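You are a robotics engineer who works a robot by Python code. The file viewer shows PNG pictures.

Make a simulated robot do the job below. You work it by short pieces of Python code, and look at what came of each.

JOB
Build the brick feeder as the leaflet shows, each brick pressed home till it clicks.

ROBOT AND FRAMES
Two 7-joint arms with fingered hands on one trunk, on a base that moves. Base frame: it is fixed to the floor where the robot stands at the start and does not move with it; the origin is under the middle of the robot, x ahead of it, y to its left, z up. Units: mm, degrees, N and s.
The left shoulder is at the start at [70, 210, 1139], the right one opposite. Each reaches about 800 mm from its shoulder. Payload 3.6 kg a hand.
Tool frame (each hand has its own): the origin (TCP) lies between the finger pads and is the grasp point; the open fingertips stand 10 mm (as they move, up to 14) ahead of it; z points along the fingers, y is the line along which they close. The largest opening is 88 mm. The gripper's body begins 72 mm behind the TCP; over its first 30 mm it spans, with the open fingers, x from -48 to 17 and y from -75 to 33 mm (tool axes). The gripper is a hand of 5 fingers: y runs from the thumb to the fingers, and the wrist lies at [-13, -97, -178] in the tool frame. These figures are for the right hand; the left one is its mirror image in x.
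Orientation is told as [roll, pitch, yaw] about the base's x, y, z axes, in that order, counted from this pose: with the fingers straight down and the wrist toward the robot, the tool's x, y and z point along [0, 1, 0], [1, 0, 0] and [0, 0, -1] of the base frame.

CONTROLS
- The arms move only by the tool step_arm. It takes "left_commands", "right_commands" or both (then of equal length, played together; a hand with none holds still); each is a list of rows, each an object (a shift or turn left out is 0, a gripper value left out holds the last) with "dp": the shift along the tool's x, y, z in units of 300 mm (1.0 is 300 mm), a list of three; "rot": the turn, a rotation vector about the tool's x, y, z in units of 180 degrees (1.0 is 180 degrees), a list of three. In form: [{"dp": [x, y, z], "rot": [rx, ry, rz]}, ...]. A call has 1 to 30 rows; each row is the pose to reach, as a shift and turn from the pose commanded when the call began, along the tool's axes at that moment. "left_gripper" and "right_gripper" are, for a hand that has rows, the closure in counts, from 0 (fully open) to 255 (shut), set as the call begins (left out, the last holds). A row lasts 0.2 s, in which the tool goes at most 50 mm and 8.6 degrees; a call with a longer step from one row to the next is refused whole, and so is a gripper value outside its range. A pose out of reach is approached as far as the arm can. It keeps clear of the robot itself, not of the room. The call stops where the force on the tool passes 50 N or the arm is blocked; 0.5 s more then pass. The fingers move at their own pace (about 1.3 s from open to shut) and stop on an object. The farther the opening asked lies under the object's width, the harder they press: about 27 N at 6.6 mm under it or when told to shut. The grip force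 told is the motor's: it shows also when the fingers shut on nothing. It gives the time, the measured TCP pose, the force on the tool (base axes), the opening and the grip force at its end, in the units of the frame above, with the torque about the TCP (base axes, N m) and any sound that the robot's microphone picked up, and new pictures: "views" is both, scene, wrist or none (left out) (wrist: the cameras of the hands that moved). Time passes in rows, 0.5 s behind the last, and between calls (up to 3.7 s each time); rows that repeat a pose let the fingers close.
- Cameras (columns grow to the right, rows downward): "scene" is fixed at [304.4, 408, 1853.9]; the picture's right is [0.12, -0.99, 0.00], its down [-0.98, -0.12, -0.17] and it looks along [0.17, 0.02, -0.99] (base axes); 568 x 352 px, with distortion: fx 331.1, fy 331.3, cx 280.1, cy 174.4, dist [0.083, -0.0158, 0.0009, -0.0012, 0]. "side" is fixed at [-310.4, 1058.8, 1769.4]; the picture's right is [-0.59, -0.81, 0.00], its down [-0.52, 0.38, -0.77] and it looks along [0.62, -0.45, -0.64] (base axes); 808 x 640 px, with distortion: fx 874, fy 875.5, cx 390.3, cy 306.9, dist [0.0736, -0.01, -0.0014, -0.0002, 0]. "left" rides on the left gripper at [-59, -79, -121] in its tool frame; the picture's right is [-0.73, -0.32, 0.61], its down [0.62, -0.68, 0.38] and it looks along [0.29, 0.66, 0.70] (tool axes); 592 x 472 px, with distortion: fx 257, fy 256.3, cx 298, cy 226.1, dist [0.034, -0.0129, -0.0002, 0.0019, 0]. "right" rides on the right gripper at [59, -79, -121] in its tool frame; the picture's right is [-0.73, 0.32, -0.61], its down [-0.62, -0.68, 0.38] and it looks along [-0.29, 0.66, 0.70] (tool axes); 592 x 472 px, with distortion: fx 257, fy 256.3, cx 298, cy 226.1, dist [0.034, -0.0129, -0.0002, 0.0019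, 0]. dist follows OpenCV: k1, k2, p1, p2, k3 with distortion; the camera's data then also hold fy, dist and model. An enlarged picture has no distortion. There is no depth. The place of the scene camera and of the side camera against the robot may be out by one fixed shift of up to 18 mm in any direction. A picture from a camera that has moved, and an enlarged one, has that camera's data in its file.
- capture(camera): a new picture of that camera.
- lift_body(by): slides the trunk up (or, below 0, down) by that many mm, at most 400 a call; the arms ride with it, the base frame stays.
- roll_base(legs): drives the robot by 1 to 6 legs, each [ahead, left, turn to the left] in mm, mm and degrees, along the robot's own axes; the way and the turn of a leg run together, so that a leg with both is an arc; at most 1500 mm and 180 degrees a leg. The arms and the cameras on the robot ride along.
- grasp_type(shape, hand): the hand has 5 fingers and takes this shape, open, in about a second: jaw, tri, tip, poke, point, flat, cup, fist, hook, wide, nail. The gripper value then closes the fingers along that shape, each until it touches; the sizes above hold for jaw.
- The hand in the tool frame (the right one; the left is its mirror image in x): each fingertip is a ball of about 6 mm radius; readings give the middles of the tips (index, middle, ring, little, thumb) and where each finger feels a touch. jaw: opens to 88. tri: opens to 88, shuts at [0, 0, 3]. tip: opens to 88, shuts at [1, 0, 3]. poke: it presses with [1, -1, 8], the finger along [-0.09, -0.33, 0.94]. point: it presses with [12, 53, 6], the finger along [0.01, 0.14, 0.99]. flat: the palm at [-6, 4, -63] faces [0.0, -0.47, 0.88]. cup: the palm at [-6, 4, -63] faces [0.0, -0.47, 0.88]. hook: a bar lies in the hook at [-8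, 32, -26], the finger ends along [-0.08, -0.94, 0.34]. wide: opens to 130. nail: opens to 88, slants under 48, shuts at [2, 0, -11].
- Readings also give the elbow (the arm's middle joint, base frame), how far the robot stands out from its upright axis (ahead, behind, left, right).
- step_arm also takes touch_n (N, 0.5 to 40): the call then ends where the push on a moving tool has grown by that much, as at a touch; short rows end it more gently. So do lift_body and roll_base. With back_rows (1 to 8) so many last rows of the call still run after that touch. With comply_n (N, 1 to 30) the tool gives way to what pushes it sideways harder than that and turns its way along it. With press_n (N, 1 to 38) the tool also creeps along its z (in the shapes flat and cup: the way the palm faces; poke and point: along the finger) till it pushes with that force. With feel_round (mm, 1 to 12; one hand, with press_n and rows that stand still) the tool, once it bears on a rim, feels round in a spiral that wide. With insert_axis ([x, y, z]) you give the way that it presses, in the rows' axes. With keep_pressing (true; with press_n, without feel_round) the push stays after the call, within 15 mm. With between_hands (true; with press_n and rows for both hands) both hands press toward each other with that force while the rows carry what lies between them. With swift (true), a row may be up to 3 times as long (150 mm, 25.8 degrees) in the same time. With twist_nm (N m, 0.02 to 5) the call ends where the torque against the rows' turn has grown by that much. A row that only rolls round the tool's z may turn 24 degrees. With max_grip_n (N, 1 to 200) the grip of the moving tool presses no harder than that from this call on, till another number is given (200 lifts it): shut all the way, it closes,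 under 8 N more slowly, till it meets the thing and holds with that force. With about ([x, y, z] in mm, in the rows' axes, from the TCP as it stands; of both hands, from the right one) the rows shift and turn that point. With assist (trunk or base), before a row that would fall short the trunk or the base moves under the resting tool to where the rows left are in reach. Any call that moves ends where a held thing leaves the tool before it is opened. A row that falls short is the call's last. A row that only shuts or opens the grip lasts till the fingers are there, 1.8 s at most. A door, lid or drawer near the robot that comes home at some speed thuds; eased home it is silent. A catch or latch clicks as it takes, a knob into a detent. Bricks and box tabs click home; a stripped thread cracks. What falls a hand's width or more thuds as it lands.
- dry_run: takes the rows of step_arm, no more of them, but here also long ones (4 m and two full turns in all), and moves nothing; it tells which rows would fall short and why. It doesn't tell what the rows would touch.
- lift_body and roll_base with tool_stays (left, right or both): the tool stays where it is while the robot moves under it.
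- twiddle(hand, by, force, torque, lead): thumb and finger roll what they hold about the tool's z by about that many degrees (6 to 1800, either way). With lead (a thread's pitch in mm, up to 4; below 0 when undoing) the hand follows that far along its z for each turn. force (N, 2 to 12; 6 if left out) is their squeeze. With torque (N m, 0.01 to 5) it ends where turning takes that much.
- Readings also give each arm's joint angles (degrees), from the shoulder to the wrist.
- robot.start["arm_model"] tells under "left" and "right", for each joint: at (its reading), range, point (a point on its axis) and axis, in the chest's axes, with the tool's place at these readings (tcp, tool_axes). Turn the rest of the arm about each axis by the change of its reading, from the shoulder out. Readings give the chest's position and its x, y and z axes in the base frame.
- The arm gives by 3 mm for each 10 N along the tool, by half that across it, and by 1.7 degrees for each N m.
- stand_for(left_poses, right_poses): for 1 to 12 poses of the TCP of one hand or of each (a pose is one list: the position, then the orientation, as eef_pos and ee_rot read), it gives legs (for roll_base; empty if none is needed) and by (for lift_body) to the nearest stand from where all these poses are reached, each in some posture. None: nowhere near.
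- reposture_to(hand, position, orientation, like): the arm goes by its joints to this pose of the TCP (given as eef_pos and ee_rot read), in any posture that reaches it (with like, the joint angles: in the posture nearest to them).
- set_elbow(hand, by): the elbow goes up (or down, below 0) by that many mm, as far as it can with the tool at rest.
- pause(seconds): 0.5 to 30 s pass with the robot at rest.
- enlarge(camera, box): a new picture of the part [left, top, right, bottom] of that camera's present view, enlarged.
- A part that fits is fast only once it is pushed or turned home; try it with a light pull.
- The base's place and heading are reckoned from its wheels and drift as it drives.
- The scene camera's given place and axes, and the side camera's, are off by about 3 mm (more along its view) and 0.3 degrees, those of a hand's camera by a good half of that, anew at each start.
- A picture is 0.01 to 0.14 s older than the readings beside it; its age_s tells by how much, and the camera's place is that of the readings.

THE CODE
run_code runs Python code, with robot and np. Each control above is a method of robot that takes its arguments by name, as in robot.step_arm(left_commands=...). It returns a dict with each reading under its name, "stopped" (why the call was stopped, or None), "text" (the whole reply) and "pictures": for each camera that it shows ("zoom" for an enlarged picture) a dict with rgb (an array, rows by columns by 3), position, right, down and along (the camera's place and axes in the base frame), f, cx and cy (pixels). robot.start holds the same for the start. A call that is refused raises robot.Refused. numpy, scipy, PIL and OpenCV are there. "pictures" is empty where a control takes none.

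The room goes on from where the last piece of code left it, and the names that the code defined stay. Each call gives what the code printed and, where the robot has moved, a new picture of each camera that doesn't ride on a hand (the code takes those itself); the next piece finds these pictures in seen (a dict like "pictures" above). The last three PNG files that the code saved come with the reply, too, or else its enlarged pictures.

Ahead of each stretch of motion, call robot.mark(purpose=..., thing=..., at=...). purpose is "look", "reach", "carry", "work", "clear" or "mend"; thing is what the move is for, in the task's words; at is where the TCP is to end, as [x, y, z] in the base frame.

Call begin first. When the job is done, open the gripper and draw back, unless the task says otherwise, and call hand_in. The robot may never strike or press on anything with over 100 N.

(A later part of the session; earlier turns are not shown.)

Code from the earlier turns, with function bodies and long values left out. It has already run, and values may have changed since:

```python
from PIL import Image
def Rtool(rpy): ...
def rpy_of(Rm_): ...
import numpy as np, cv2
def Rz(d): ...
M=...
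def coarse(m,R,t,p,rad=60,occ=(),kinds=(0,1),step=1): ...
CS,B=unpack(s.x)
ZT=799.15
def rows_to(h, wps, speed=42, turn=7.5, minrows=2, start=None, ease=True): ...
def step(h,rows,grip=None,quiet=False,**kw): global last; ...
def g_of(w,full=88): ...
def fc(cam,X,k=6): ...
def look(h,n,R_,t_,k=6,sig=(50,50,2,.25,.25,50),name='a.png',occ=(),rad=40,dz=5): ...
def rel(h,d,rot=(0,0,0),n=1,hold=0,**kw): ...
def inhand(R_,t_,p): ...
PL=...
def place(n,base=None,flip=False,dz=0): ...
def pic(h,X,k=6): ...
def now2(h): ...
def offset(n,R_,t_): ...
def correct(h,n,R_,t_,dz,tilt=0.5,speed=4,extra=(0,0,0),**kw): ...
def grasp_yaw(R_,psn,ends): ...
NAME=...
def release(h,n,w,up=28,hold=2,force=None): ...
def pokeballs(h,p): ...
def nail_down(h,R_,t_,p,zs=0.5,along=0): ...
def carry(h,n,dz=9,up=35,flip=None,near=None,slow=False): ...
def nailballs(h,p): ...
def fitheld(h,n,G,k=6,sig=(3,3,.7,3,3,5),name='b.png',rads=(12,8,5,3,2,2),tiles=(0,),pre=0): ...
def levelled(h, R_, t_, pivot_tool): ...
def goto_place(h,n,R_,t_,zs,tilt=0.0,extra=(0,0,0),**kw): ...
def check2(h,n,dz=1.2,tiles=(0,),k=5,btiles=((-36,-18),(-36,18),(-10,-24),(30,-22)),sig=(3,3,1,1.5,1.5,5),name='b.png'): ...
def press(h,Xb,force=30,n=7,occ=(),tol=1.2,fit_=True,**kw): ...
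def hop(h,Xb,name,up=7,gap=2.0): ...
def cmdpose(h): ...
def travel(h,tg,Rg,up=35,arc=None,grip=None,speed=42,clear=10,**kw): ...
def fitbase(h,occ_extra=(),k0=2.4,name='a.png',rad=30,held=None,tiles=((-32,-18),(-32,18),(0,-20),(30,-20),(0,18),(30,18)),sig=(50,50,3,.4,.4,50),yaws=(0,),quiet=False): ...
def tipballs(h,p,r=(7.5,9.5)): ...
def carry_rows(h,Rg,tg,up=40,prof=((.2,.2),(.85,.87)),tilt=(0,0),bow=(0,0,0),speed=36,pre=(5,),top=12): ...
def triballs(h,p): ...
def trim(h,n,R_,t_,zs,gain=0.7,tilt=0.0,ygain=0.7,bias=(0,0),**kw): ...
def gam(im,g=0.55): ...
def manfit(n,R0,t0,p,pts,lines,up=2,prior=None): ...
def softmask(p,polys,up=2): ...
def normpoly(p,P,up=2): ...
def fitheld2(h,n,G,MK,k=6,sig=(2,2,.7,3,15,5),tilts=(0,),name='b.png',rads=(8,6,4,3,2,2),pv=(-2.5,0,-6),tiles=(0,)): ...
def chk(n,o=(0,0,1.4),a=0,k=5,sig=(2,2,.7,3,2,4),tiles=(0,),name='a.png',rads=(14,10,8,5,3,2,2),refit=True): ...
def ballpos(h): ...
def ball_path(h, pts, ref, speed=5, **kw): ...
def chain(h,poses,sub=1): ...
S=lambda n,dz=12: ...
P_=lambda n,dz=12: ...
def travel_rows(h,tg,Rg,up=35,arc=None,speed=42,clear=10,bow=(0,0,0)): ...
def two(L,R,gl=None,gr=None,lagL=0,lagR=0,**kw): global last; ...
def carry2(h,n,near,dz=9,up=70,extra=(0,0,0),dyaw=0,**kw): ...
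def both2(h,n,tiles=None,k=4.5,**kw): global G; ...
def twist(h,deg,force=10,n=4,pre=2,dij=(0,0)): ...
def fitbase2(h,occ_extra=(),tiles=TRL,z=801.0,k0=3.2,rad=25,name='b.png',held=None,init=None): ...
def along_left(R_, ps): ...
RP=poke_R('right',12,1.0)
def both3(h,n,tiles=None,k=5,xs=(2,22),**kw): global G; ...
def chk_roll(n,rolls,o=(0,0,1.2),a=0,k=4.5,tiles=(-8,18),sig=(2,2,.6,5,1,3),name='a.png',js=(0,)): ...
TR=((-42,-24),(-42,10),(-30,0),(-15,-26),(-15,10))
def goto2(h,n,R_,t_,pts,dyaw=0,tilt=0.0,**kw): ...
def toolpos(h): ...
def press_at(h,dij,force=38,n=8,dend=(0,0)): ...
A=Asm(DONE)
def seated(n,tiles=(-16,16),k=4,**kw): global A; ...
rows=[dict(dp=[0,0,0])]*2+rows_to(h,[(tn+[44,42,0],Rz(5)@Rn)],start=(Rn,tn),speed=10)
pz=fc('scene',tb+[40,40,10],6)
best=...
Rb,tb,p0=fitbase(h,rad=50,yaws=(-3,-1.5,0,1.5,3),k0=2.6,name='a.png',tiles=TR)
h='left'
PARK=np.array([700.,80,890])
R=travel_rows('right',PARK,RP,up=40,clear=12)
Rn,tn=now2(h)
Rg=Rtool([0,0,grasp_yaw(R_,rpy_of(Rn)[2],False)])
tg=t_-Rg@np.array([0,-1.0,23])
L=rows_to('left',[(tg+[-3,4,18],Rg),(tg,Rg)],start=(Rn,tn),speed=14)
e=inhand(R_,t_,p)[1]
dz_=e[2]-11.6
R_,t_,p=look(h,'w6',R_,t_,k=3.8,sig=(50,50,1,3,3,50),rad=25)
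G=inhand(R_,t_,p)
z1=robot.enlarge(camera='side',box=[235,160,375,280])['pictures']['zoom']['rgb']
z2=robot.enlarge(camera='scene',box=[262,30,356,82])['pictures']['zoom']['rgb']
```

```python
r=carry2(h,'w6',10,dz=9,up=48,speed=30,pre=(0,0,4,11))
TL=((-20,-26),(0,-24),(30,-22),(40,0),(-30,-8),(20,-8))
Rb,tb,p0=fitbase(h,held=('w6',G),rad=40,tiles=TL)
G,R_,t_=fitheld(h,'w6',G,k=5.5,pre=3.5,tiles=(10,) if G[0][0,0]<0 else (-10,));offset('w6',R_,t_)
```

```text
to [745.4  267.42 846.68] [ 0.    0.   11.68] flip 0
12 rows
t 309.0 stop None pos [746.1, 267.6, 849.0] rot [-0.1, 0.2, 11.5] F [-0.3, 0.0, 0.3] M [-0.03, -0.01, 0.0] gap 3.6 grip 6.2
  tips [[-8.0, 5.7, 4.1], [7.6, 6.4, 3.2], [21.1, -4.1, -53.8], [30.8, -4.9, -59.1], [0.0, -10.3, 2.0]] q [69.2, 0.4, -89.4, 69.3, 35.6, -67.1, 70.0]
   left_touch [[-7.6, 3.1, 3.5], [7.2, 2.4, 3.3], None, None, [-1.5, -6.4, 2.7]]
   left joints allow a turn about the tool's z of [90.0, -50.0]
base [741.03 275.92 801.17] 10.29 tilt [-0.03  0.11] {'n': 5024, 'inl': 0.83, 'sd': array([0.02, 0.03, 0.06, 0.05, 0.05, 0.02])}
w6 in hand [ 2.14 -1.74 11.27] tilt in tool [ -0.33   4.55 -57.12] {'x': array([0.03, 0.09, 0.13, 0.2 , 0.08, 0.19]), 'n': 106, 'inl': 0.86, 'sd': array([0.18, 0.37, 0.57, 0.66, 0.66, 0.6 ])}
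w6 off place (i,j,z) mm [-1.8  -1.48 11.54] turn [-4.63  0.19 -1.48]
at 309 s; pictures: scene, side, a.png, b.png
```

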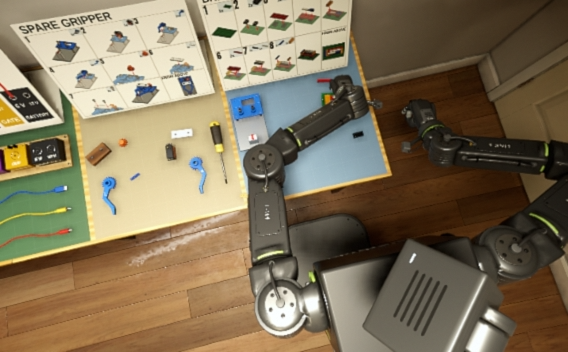

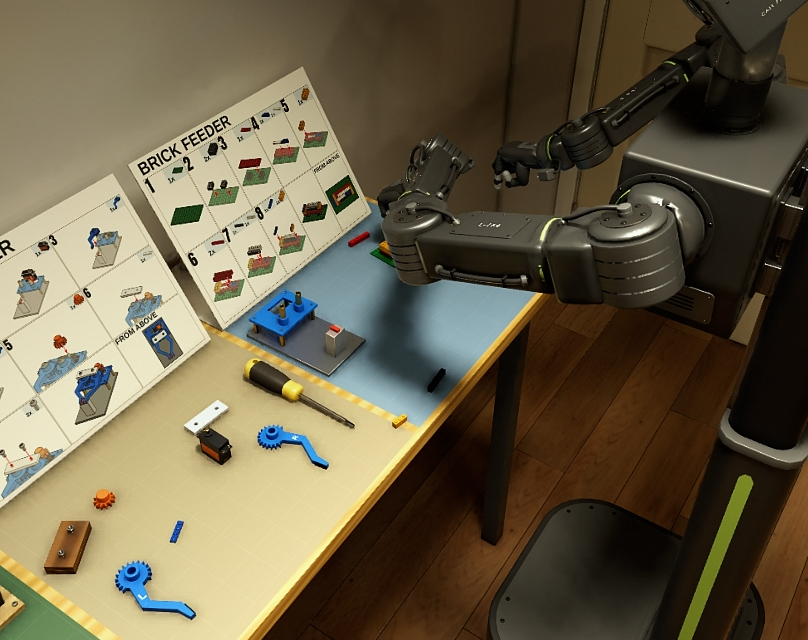

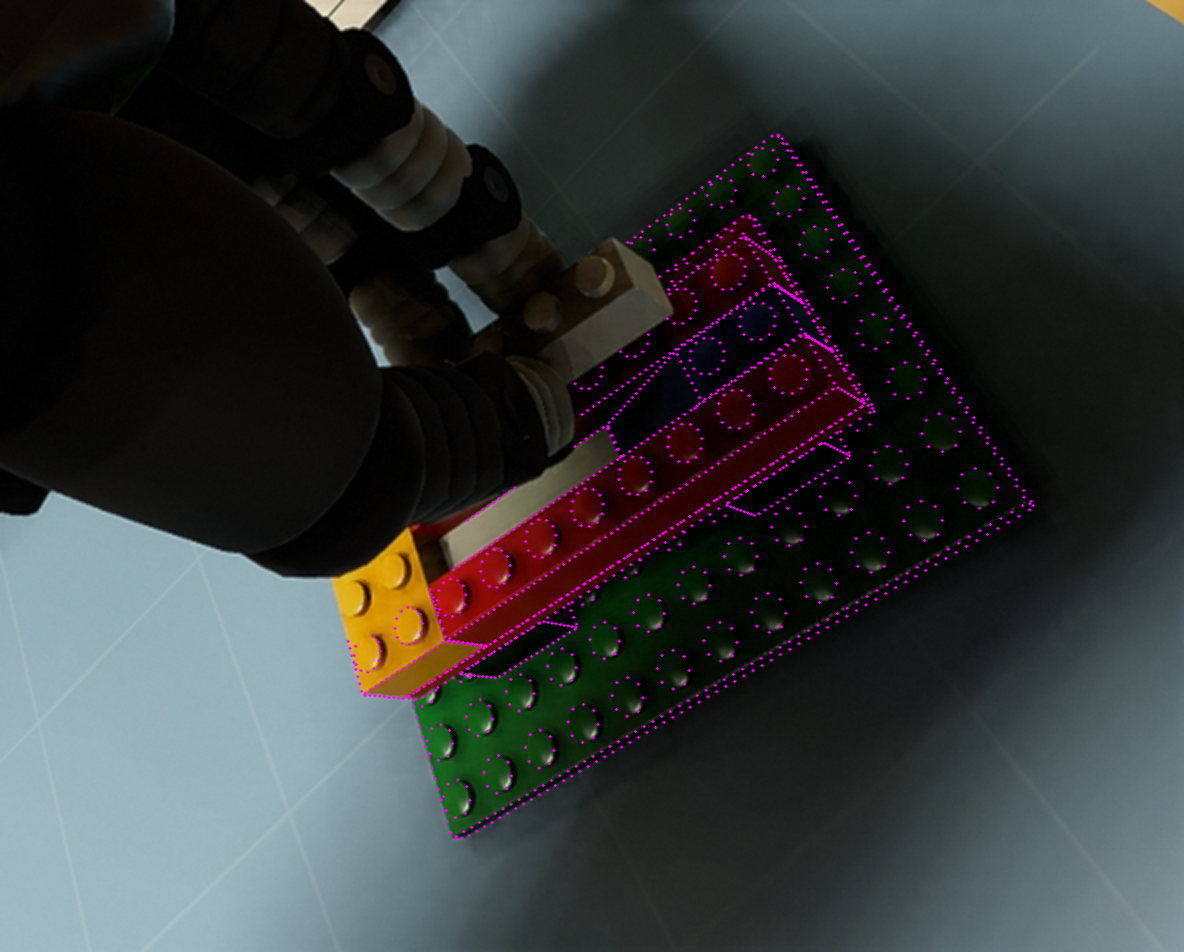

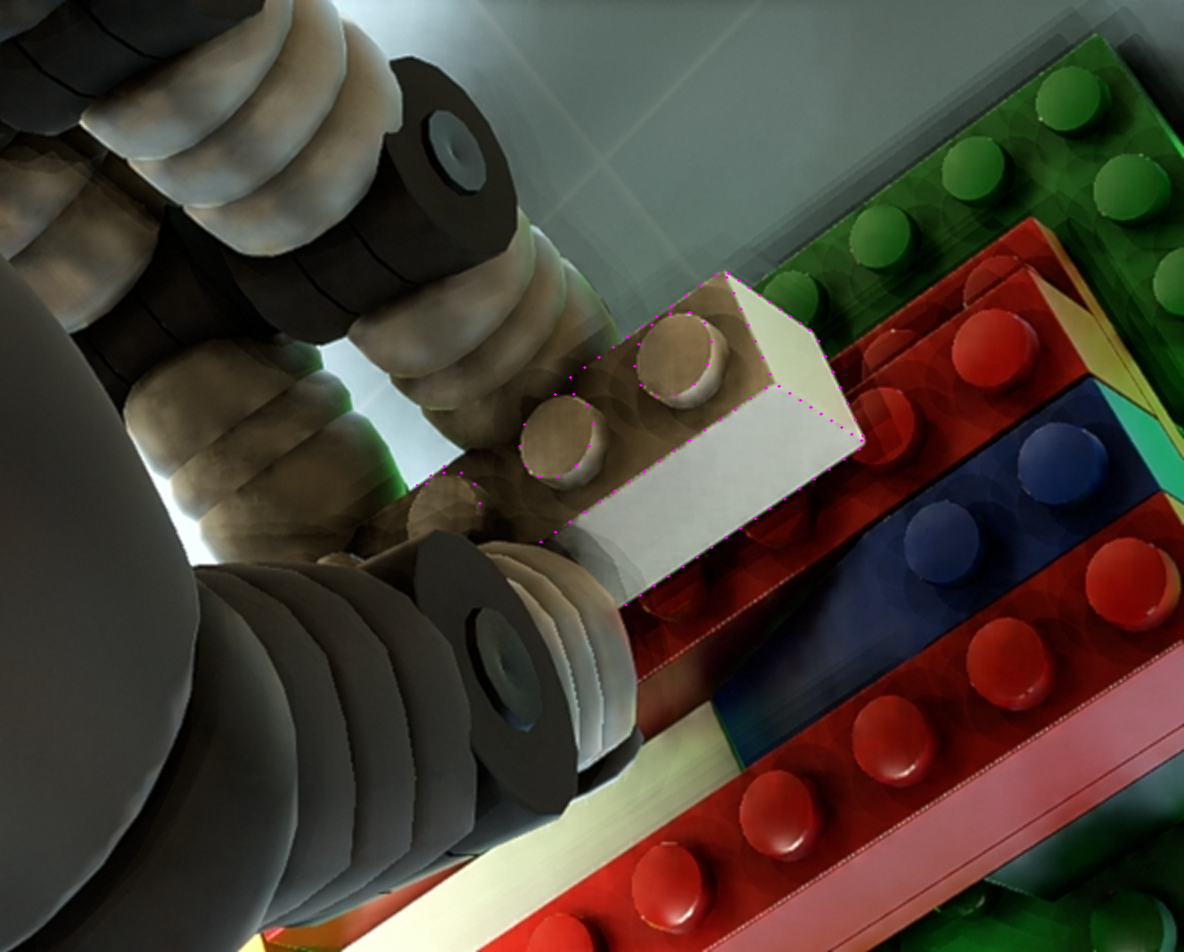

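```python
r=correct(h,'w6',R_,t_,dz=3.6,tilt=0.9)
R_,t_=both3(h,'w6',xs=(10,),k=6)
```

```text
w6 off place (i,j,z) mm [-1.8  -1.48 11.54] turn [-4.63  0.19 -1.48]
t 310.7 stop None pos [747.1, 266.6, 839.1] rot [-0.4, -4.1, 12.9] F [-0.1, -0.6, -0.4] M [-0.01, -0.02, 0.0] gap 3.6 grip 5.7
  tips [[-8.0, 5.7, 4.1], [7.6, 6.4, 3.2], [21.1, -4.1, -53.8], [30.8, -4.9, -59.1], [0.0, -10.3, 2.0]] q [67.5, 0.5, -90.9, 70.7, 29.0, -66.6, 75.6]
   left_touch [[-8.1, 1.7, 3.3], [7.7, 2.9, 3.9], None, None, [-1.6, -5.8, 3.2]]
   left joints allow a turn about the tool's z of [50.0, -50.0]
base [739.87 276.52 800.95] 10.3 tilt [0.04 0.18] {'n': 4367, 'inl': 0.81, 'sd': array([0.02, 0.04, 0.06, 0.04, 0.05, 0.03])}
w6 in hand [ 2.21 -1.67 11.46] tilt in tool [ -0.41   4.47 -57.12] {'x': array([ 0.06,  0.06,  0.18, -0.08,  0.1 , -0.26]), 'n': 107, 'inl': 0.87, 'sd': array([0.18, 0.36, 0.56, 0.62, 0.58, 0.5 ])}
w6 off place (i,j,z) mm [ 0.29 -0.26  1.5 ] turn [-0.4   0.2   0.23]
at 311 s; pictures: scene, side, b.png
```

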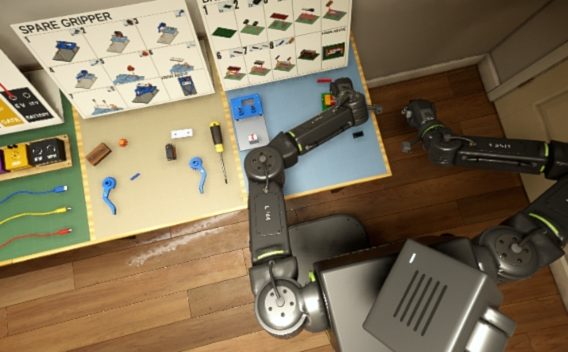

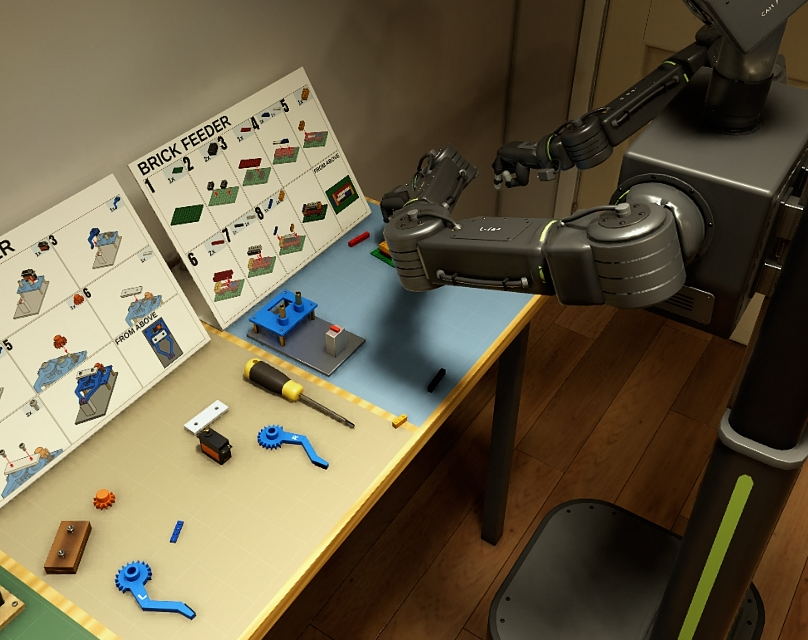

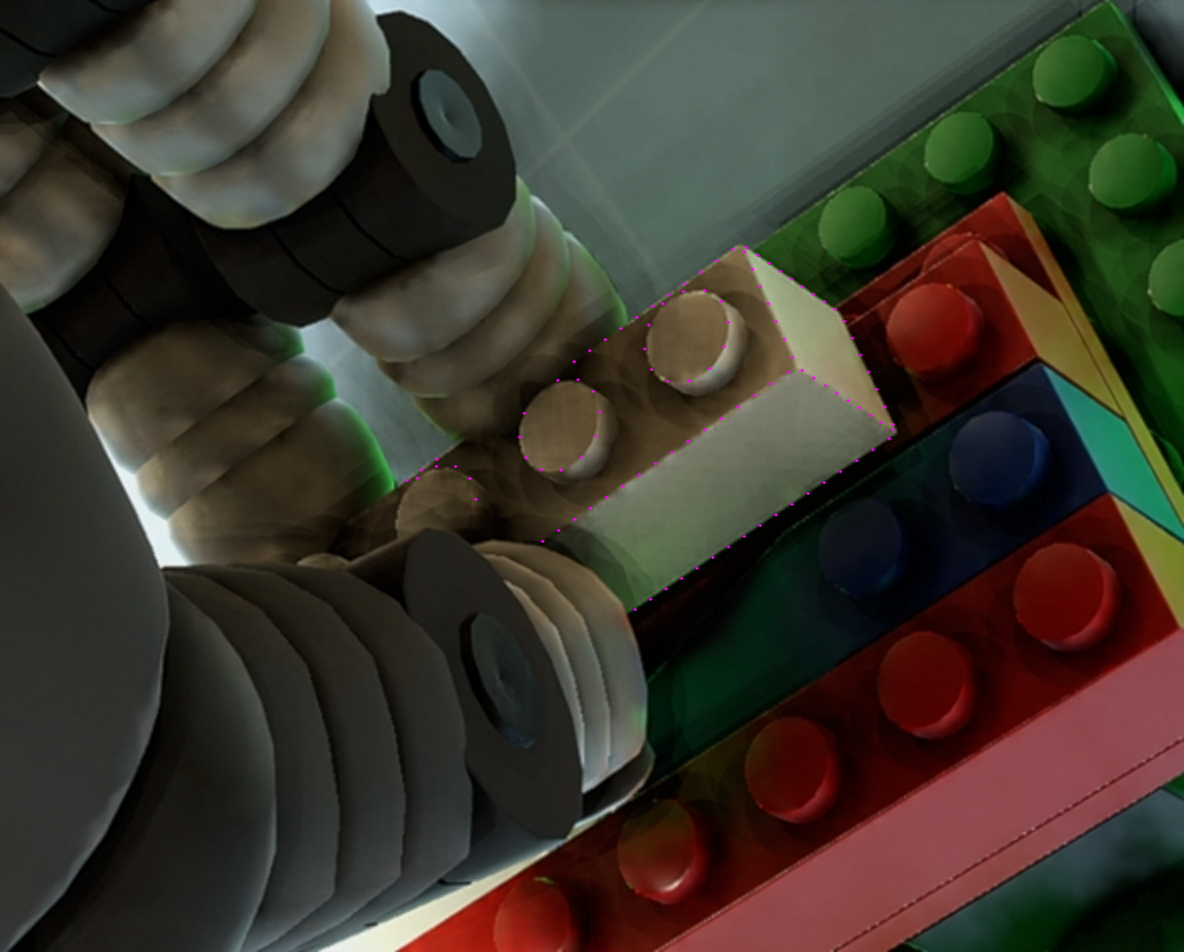

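```python
Rn,tn=now2(h);Rb=B['base'][0]
r=rel(h,Rn.T@Rb@np.array([-0.3,0.4,-1.3]),n=2,hold=1)
R_,t_=both3(h,'w6',xs=(10,),k=6)
```

```text
t 311.5 stop None pos [748.5, 267.0, 839.1] rot [-0.4, -4.1, 12.9] F [0.8, -0.4, 0.1] M [-0.01, 0.02, -0.03] gap 4.0 grip 6.7
  tips [[-8.7, 5.1, 2.7], [7.6, 6.4, 3.2], [21.1, -4.3, -55.1], [30.8, -4.9, -59.1], [1.0, -9.7, 1.7]] q [67.4, 0.4, -90.8, 70.2, 29.0, -66.3, 75.4]
   left_touch [[-7.2, 0.8, 2.7], [8.2, 2.4, 2.7], None, None, [0.2, -6.3, 1.8]]
   left joints allow a turn about the tool's z of [50.0, -50.0]
base [739.65 275.46 801.3 ] 10.22 tilt [0.08 0.21] {'n': 4403, 'inl': 0.79, 'sd': array([0.02, 0.03, 0.06, 0.04, 0.05, 0.03])}
w6 in hand [ 2.64 -1.77 11.45] tilt in tool [  1.17   3.21 -57.2 ] {'x': array([ 0.62, -0.26, -0.01, -1.3 , -1.82,  3.51]), 'n': 105, 'inl': 0.88, 'sd': array([0.19, 0.35, 0.55, 0.64, 0.62, 0.5 ])}
w6 off place (i,j,z) mm [-0.69  0.59  0.33] turn [ 0.98 -1.3  -3.43]
at 311 s; pictures: scene, side, b.png
```

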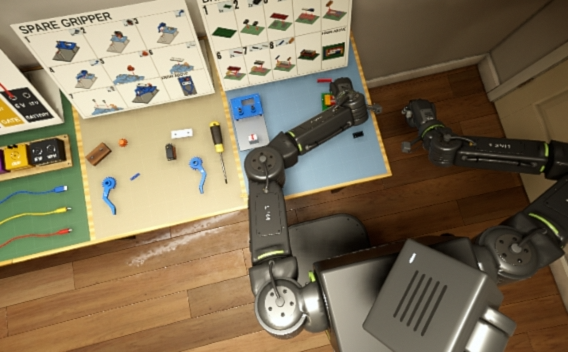

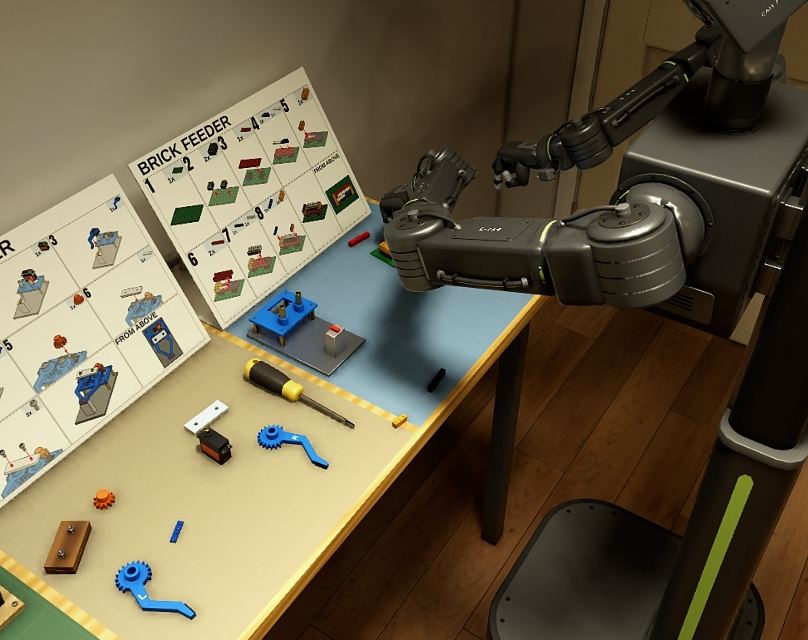

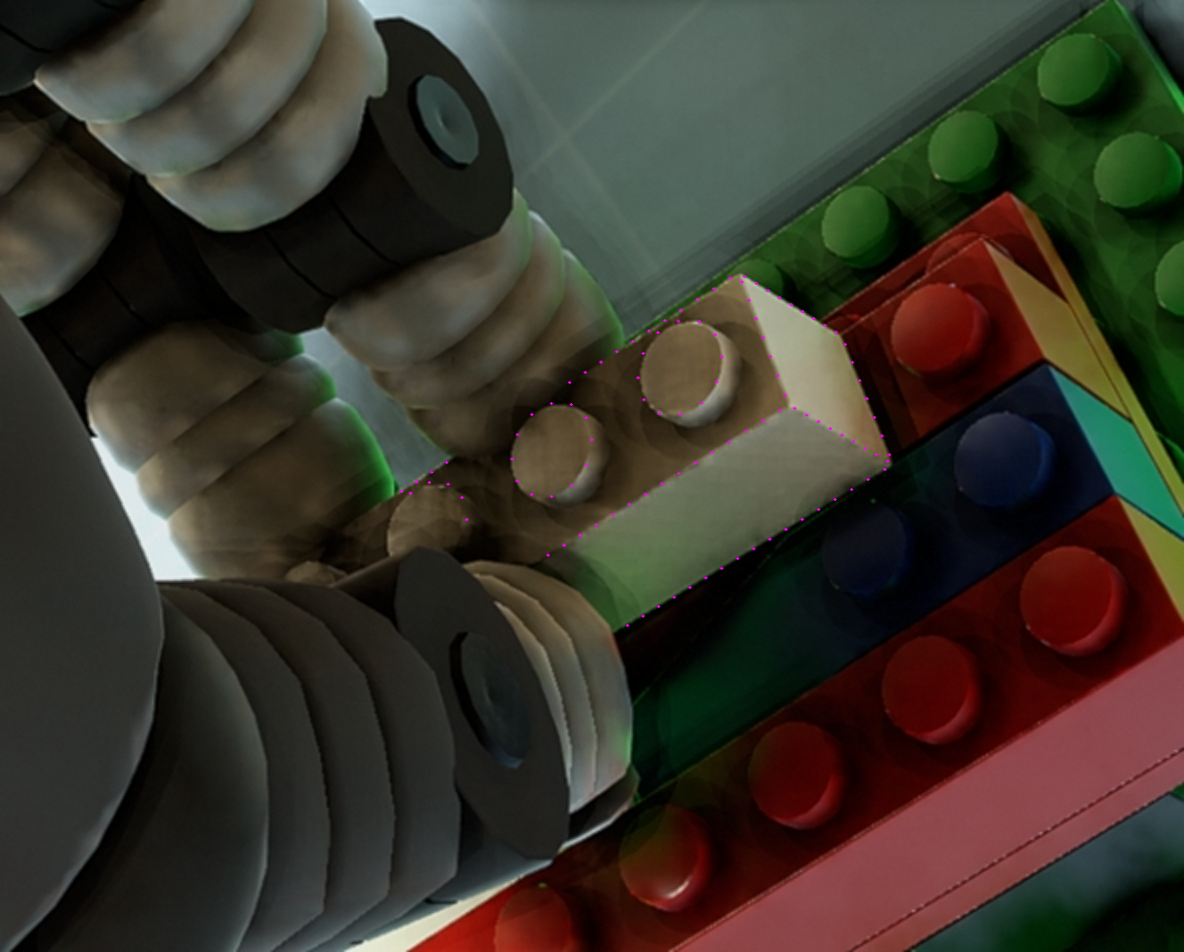

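```python
r=goto2(h,'w6',R_,t_,[(-0.5,0.7,0.6),(-0.4,0.8,0.4)],dyaw=0,tilt=0.6)
R_,t_=both3(h,'w6',xs=(10,),k=6)
```

```text
w6 off place (i,j,z) mm [-0.69  0.59  0.33] turn [ 0.98 -1.3  -3.43]
t 312.2 stop None pos [748.0, 266.8, 838.6] rot [0.2, -3.4, 16.4] F [0.8, 0.9, 0.7] M [0.0, -0.01, 0.02] gap 4.0 grip 5.6
  tips [[-8.7, 5.1, 2.7], [7.6, 6.4, 3.2], [21.1, -4.3, -55.1], [30.8, -4.9, -59.1], [1.0, -9.7, 1.7]] q [67.3, -1.2, -90.4, 68.5, 28.7, -69.2, 77.4]
   left_touch [[-6.7, 1.3, 3.2], [7.3, 2.3, 2.6], None, None, [0.0, -6.1, 2.4]]
   left joints allow a turn about the tool's z of [90.0, -40.0]
base [739.76 276.09 800.48] 10.28 tilt [0.07 0.11] {'n': 4446, 'inl': 0.78, 'sd': array([0.02, 0.04, 0.07, 0.04, 0.05, 0.02])}
w6 in hand [ 2.47 -1.78 11.41] tilt in tool [  1.55   3.11 -57.19] {'x': array([-0.12, -0.02, -0.04, -0.09, -0.38,  0.02]), 'n': 108, 'inl': 0.88, 'sd': array([0.18, 0.35, 0.55, 0.6 , 0.6 , 0.46])}
w6 off place (i,j,z) mm [0.03 0.33 0.61] turn [ 0.58 -1.13  0.07]
at 312 s; pictures: scene, side, b.png
```

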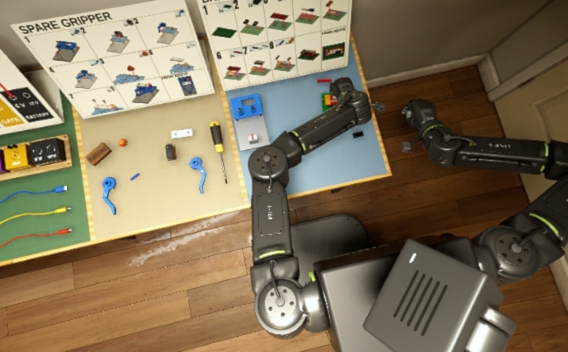

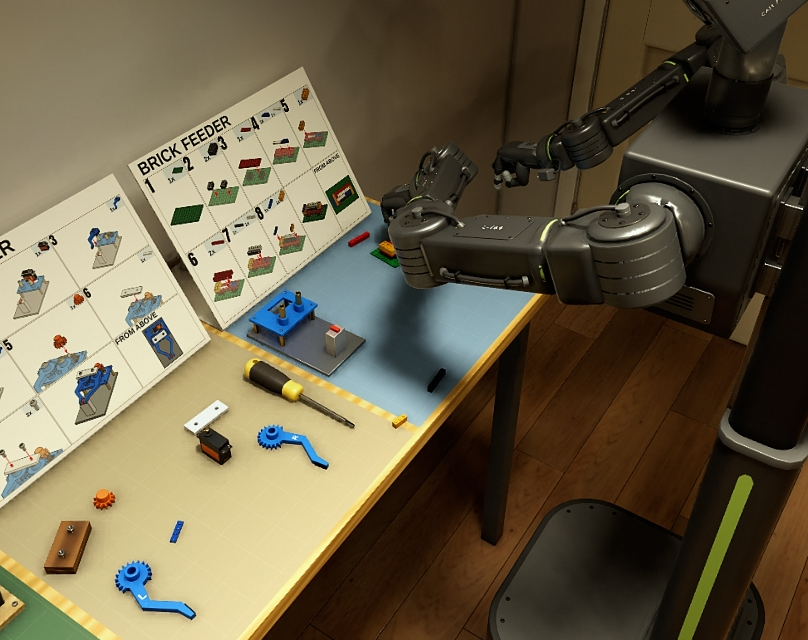

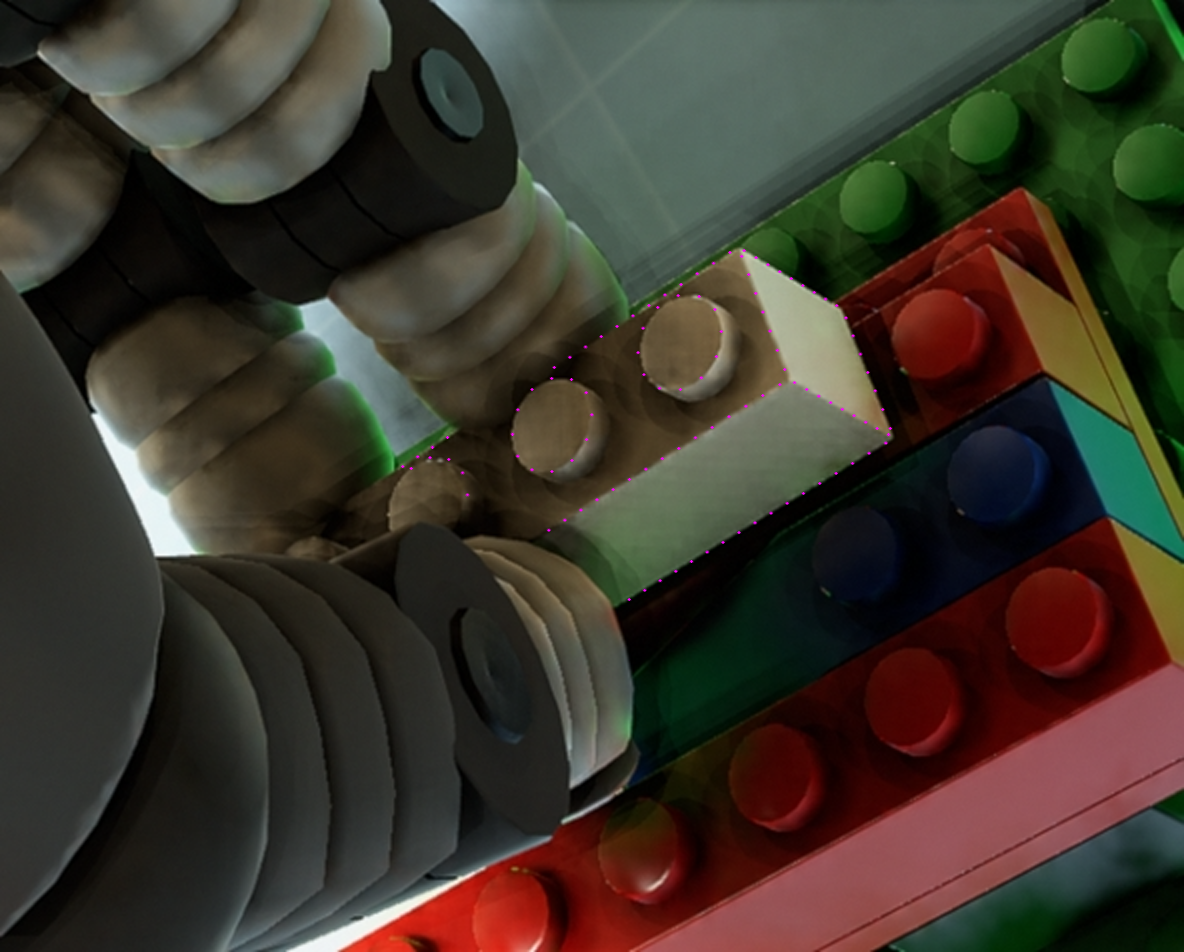

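```python
Rn,tn=now2(h);Rb=B['base'][0];d=Rn.T@Rb@np.array([-0.2,0.35,0])
r=step(h,[dict(dp=(d/300).tolist())]*4,press_n=4,insert_axis=(Rn.T@[0,0,-1.]).tolist())
R_,t_=both3(h,'w6',xs=(10,),k=6,sig=(3,3,1.2,3,3,5))
```

```text
t 313.2 stop None pos [747.4, 265.5, 836.4] rot [0.3, -3.6, 16.4] F [-0.4, 0.2, 3.6] M [0.04, 0.01, -0.01] gap 4.3 grip 6.3
  tips [[-8.7, 5.1, 2.7], [7.6, 6.4, 3.2], [21.1, -4.3, -55.1], [30.8, -4.9, -59.1], [0.4, -9.8, 1.9]] q [67.1, -1.3, -90.4, 68.1, 28.6, -68.8, 77.3]
   left_mean force [0.3, -0.04, 2.89]
   left_touch [[-6.9, 1.2, 2.3], [8.0, 2.2, 2.7], None, None, [0.7, -5.7, 2.2]]
   right_mean force [-0.04, 0.1, -0.1]
   left joints allow a turn about the tool's z of [90.0, -40.0]
base [739.59 275.51 800.46] 10.28 tilt [0.11 0.15] {'n': 4396, 'inl': 0.78, 'sd': array([0.02, 0.04, 0.06, 0.04, 0.05, 0.02])}
w6 in hand [ 2.5  -1.3  11.31] tilt in tool [  1.29   2.43 -57.23] {'x': array([ 0.  ,  0.4 , -0.1 , -0.7 ,  0.25,  0.32]), 'n': 107, 'inl': 0.8, 'sd': array([0.23, 0.47, 0.75, 0.62, 0.65, 0.55])}
w6 off place (i,j,z) mm [-0.67  1.27 -0.89] turn [ 1.33 -0.76 -0.31]
at 313 s; pictures: scene, side, b.png
```

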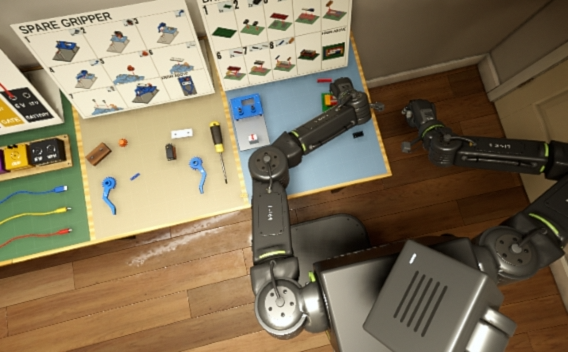

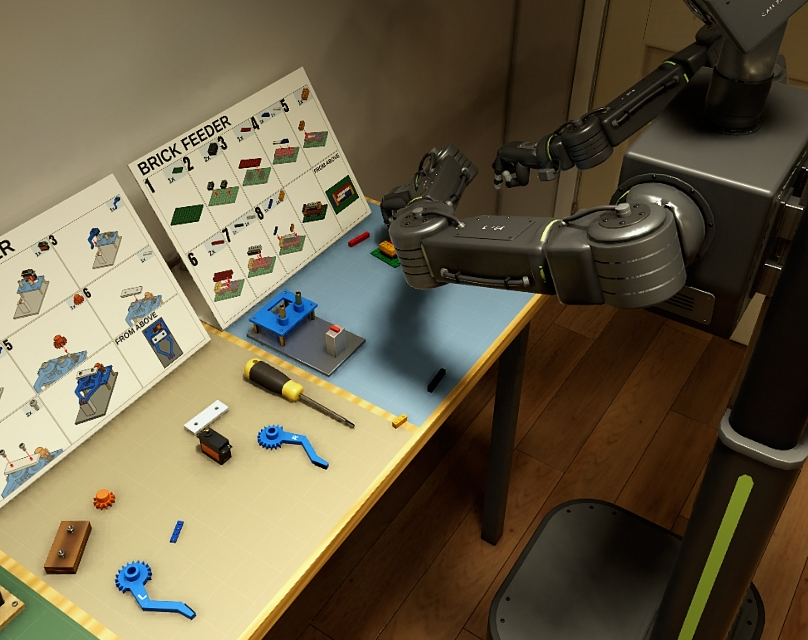

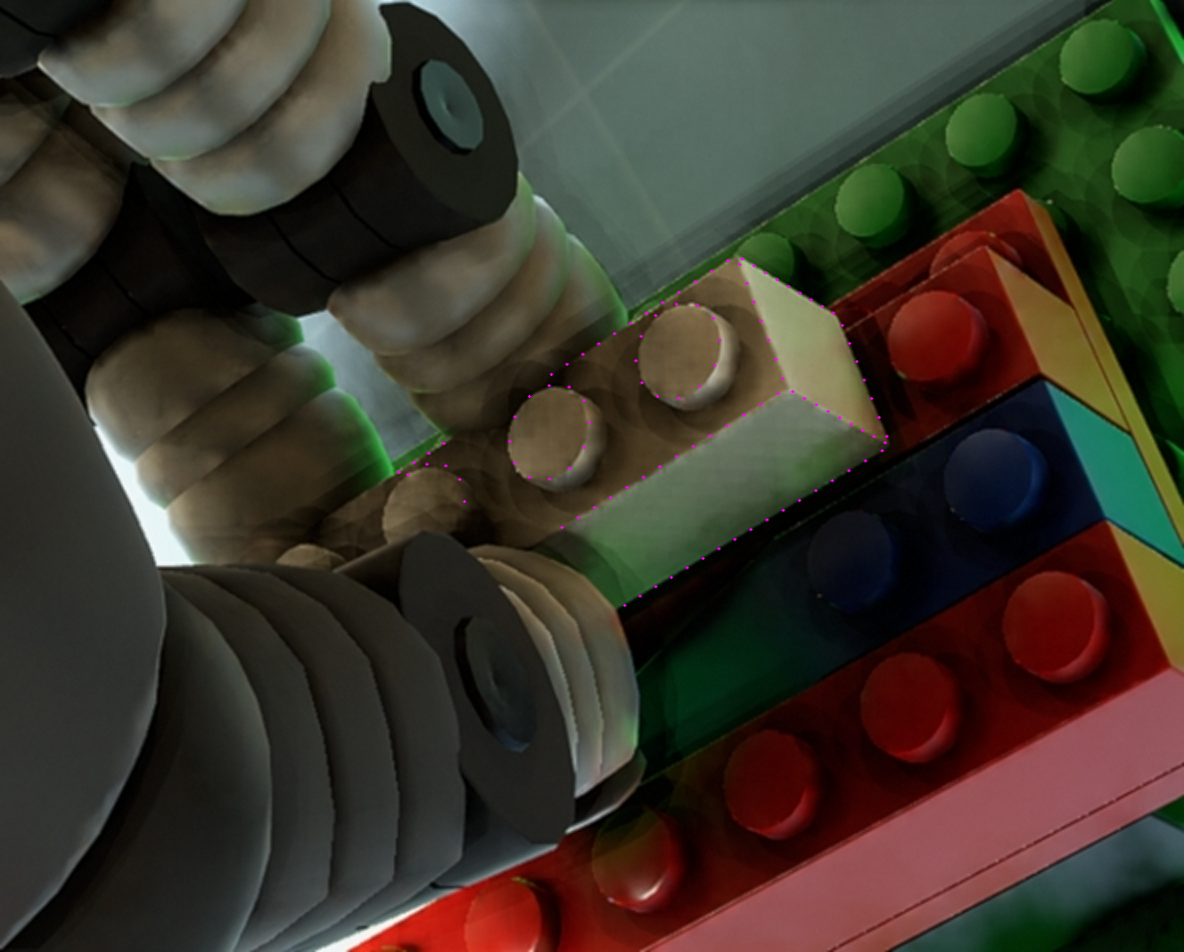

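```python
R_,t_=chk('w6',(0,0,1.3),0,k=6,tiles=(10,),sig=(2,2,.1,3,1,3),rads=(6,4,3,2,2),refit=False,name='b.png')
Rn,tn=now2(h);robot.mark(purpose='clear',thing=NAME['w6'],at=(tn+[0,0,28]).tolist())
r=rel(h,Rn.T@np.array([0,0,1.3]),n=1,hold=1,max_grip_n=2)
r=release(h,'w6',13,up=26,hold=2)
fitbase(h,occ_extra=[(M['w6'],)+place('w6',dz=1.4)],name=None,tiles=TL,rad=20)
R_,t_=chk_roll('w6',(-10,0,10),o=(0,0,1.3),tiles=(0,),k=5)
```

```text
{'x': array([ 0.02, -0.03, -0.01,  1.84, -0.04,  0.02]), 'n': 108, 'inl': 0.77, 'sd': array([0.15, 0.19, 0.1 , 0.66, 0.49, 0.51])}
w6 off place (i,j,z) mm [ 0.02 -0.03  1.29] turn [ 1.84 -0.04  0.02]
t 314.2 stop None pos [747.4, 265.6, 836.8] rot [0.3, -3.6, 16.4] F [-0.9, -0.7, 2.3] M [0.02, 0.02, -0.05] gap 2.9 grip 1.9
  tips [[-7.6, 5.0, 4.2], [8.0, 7.3, 4.2], [20.5, -5.0, -50.7], [30.5, -6.1, -55.8], [-0.6, -10.6, 3.0]] q [67.1, -1.3, -90.4, 68.1, 28.6, -68.9, 77.2]
   left_touch [[-7.1, 0.5, 3.1], [8.3, 3.1, 2.2], None, None, [-1.1, -5.7, 2.9]]
   left joints allow a turn about the tool's z of [90.0, -40.0]
t 316.9 stop None pos [748.5, 265.5, 862.6] rot [0.2, -3.6, 16.4] F [-0.3, -0.2, 0.2] M [-0.01, -0.03, 0.01] gap 11.3 grip 0.0
  tips [[-6.9, 12.0, 4.8], [7.8, 11.9, 2.7], [21.4, -6.3, -46.9], [29.7, -7.0, -52.8], [0.7, -14.4, 3.1]] q [69.0, -0.5, -88.5, 71.4, 30.1, -72.2, 76.3]
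   left joints allow a turn about the tool's z of [100.0, -40.0]
base [733.54 273.05 801.49] 9.25 tilt [0.1  0.07] {'n': 5470, 'inl': 0.8, 'sd': array([0.02, 0.04, 0.06, 0.05, 0.05, 0.02])}
-10 0 0.72 132 w6 off place (i,j,z) mm [-0.03 -0.29  1.24] turn [-9.67  0.29 -0.01]
0 0 0.89 178 w6 off place (i,j,z) mm [-0.04  0.1   1.15] turn [0.27 0.37 0.09]
10 0 0.69 131 w6 off place (i,j,z) mm [0.13 0.28 1.37] turn [11.98 -0.08 -0.07]
at 317 s; pictures: scene, side, b.png, a.png
```

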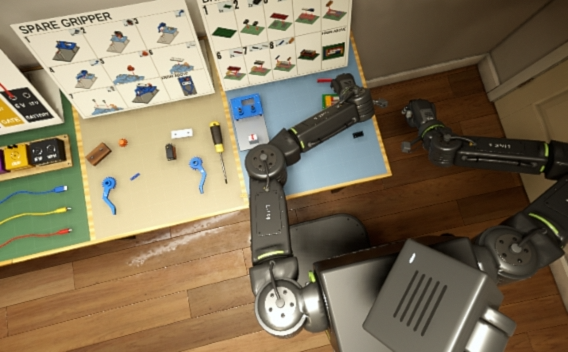

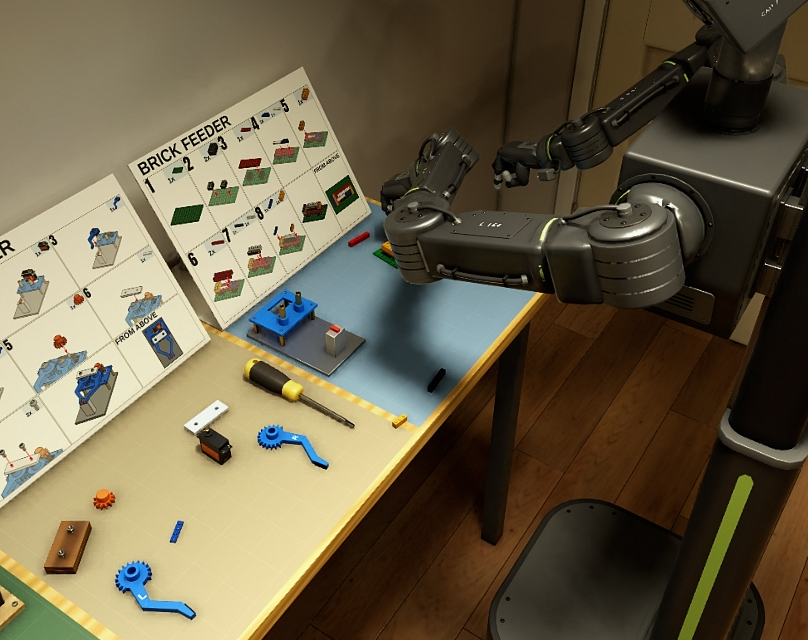

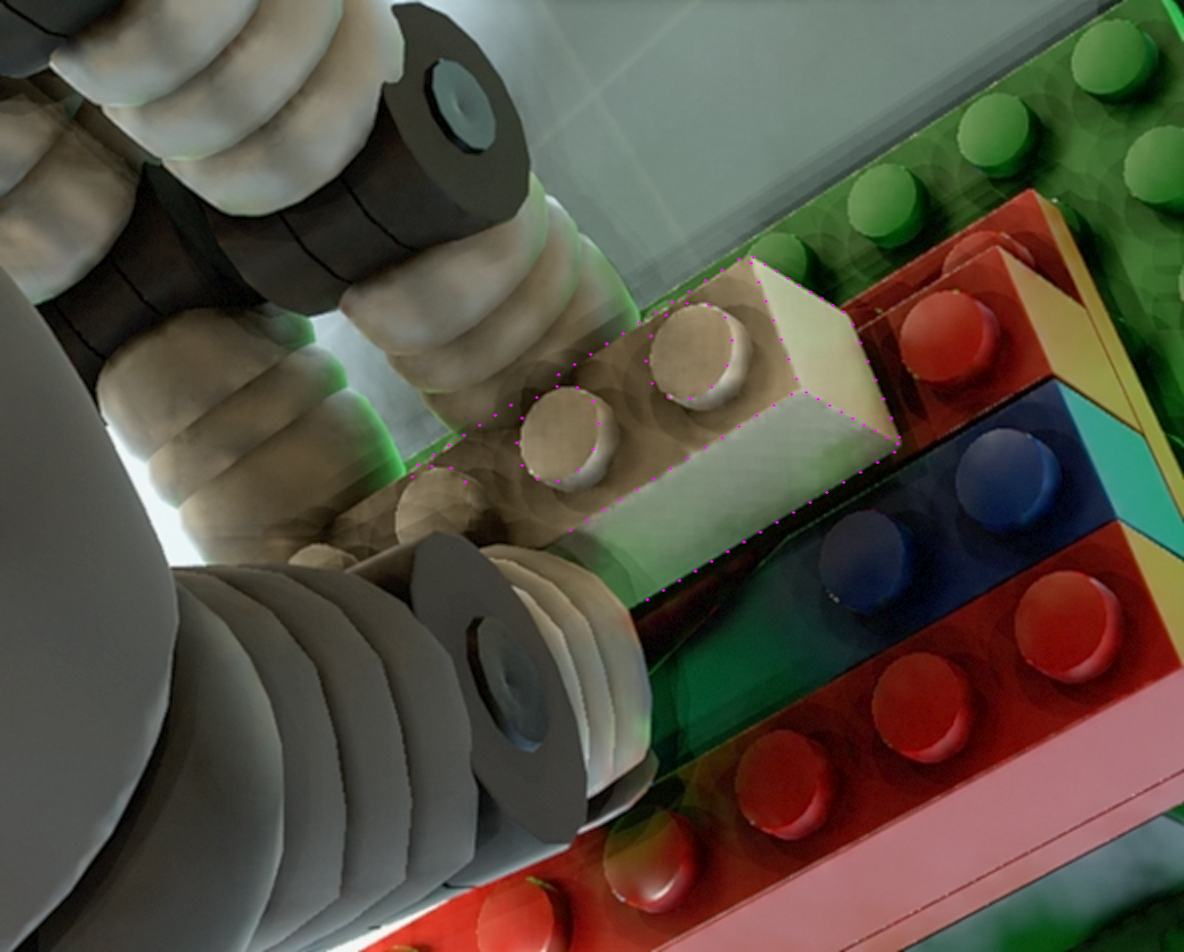

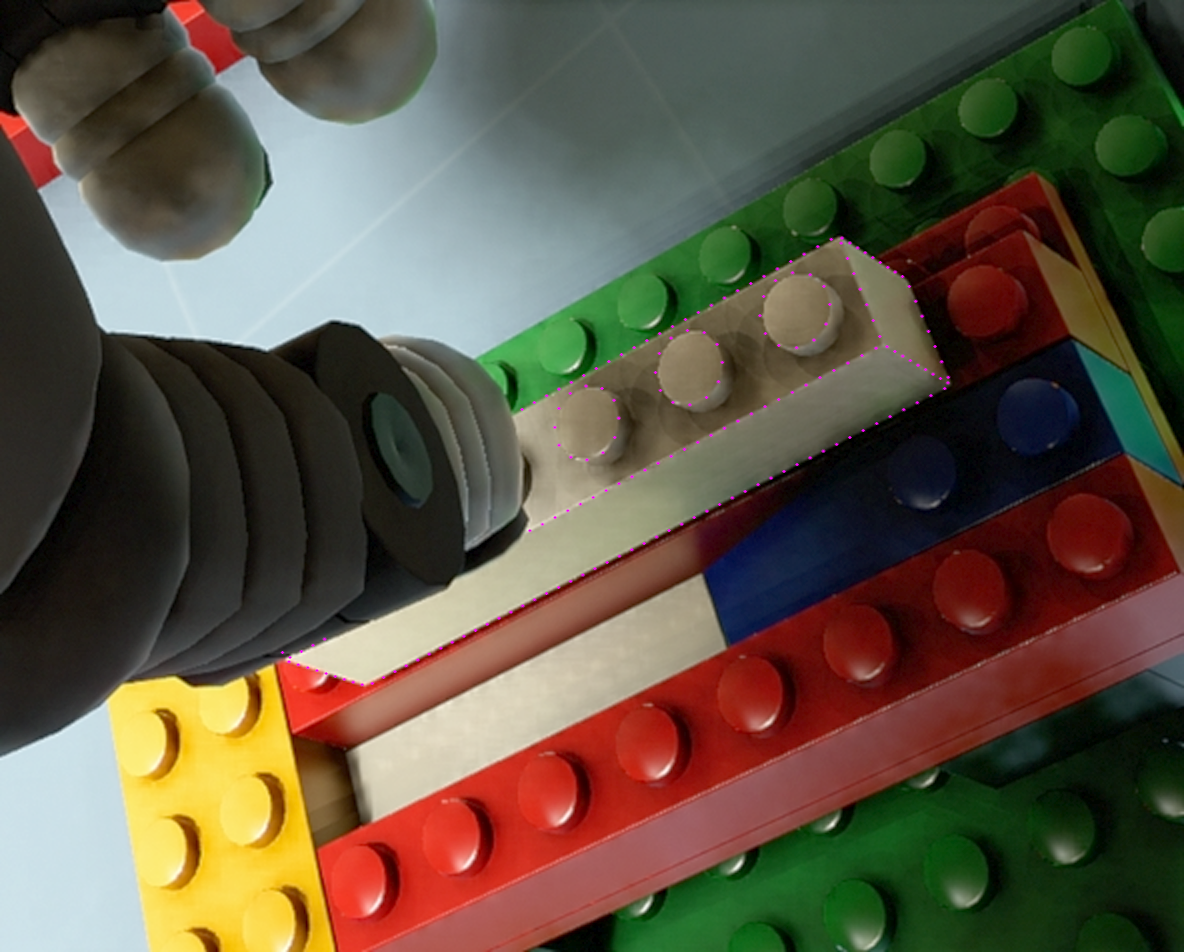

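```python
import inspect
print(PL); print(TL,TR,PARK,RP); print(NAME)
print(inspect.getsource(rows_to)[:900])
p=pic('left',B['base'][1]+[0,0,12],3.2); Image.fromarray(p['rgb']).save('a.png')
s=robot.capture(camera='side')['pictures']['side']; Image.fromarray(s['rgb']).save('b.png')
s=robot.capture(camera='scene')['pictures']['scene']; Image.fromarray(s['rgb']).resize((1136,704)).save('c.png')
```

```text
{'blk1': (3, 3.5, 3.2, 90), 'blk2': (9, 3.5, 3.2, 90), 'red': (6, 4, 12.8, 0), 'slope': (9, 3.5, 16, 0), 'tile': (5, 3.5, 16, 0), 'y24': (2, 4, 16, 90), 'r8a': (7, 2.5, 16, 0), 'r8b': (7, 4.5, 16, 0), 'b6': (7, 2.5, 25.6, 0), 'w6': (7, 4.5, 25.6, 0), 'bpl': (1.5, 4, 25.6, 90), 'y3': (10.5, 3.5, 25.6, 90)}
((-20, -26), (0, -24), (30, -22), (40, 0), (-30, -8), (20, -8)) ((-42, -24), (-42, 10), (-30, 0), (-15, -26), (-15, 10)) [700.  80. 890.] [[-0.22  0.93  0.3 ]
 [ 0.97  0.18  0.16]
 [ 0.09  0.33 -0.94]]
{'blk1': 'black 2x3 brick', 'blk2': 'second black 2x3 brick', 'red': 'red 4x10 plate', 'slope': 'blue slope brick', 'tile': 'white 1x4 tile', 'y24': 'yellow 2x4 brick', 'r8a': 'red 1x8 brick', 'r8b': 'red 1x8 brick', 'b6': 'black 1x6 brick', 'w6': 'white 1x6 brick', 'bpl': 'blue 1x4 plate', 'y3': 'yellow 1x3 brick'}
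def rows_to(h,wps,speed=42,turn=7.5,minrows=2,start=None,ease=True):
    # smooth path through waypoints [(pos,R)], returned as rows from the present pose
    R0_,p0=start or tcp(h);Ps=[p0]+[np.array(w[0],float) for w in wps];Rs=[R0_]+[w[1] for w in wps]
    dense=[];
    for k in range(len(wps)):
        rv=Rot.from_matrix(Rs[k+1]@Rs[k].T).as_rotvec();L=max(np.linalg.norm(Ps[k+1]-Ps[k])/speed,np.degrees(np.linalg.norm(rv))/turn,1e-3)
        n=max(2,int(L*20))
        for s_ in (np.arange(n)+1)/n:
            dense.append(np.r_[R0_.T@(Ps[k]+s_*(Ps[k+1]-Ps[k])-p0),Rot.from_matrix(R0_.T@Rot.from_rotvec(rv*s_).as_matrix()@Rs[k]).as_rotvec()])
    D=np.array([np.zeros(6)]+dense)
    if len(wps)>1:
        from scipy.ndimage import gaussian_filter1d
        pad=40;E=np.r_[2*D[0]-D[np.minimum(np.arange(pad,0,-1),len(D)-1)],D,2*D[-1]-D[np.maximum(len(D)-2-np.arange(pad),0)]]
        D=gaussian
at 317 s; pictures: a.png, b.png, c.png
```

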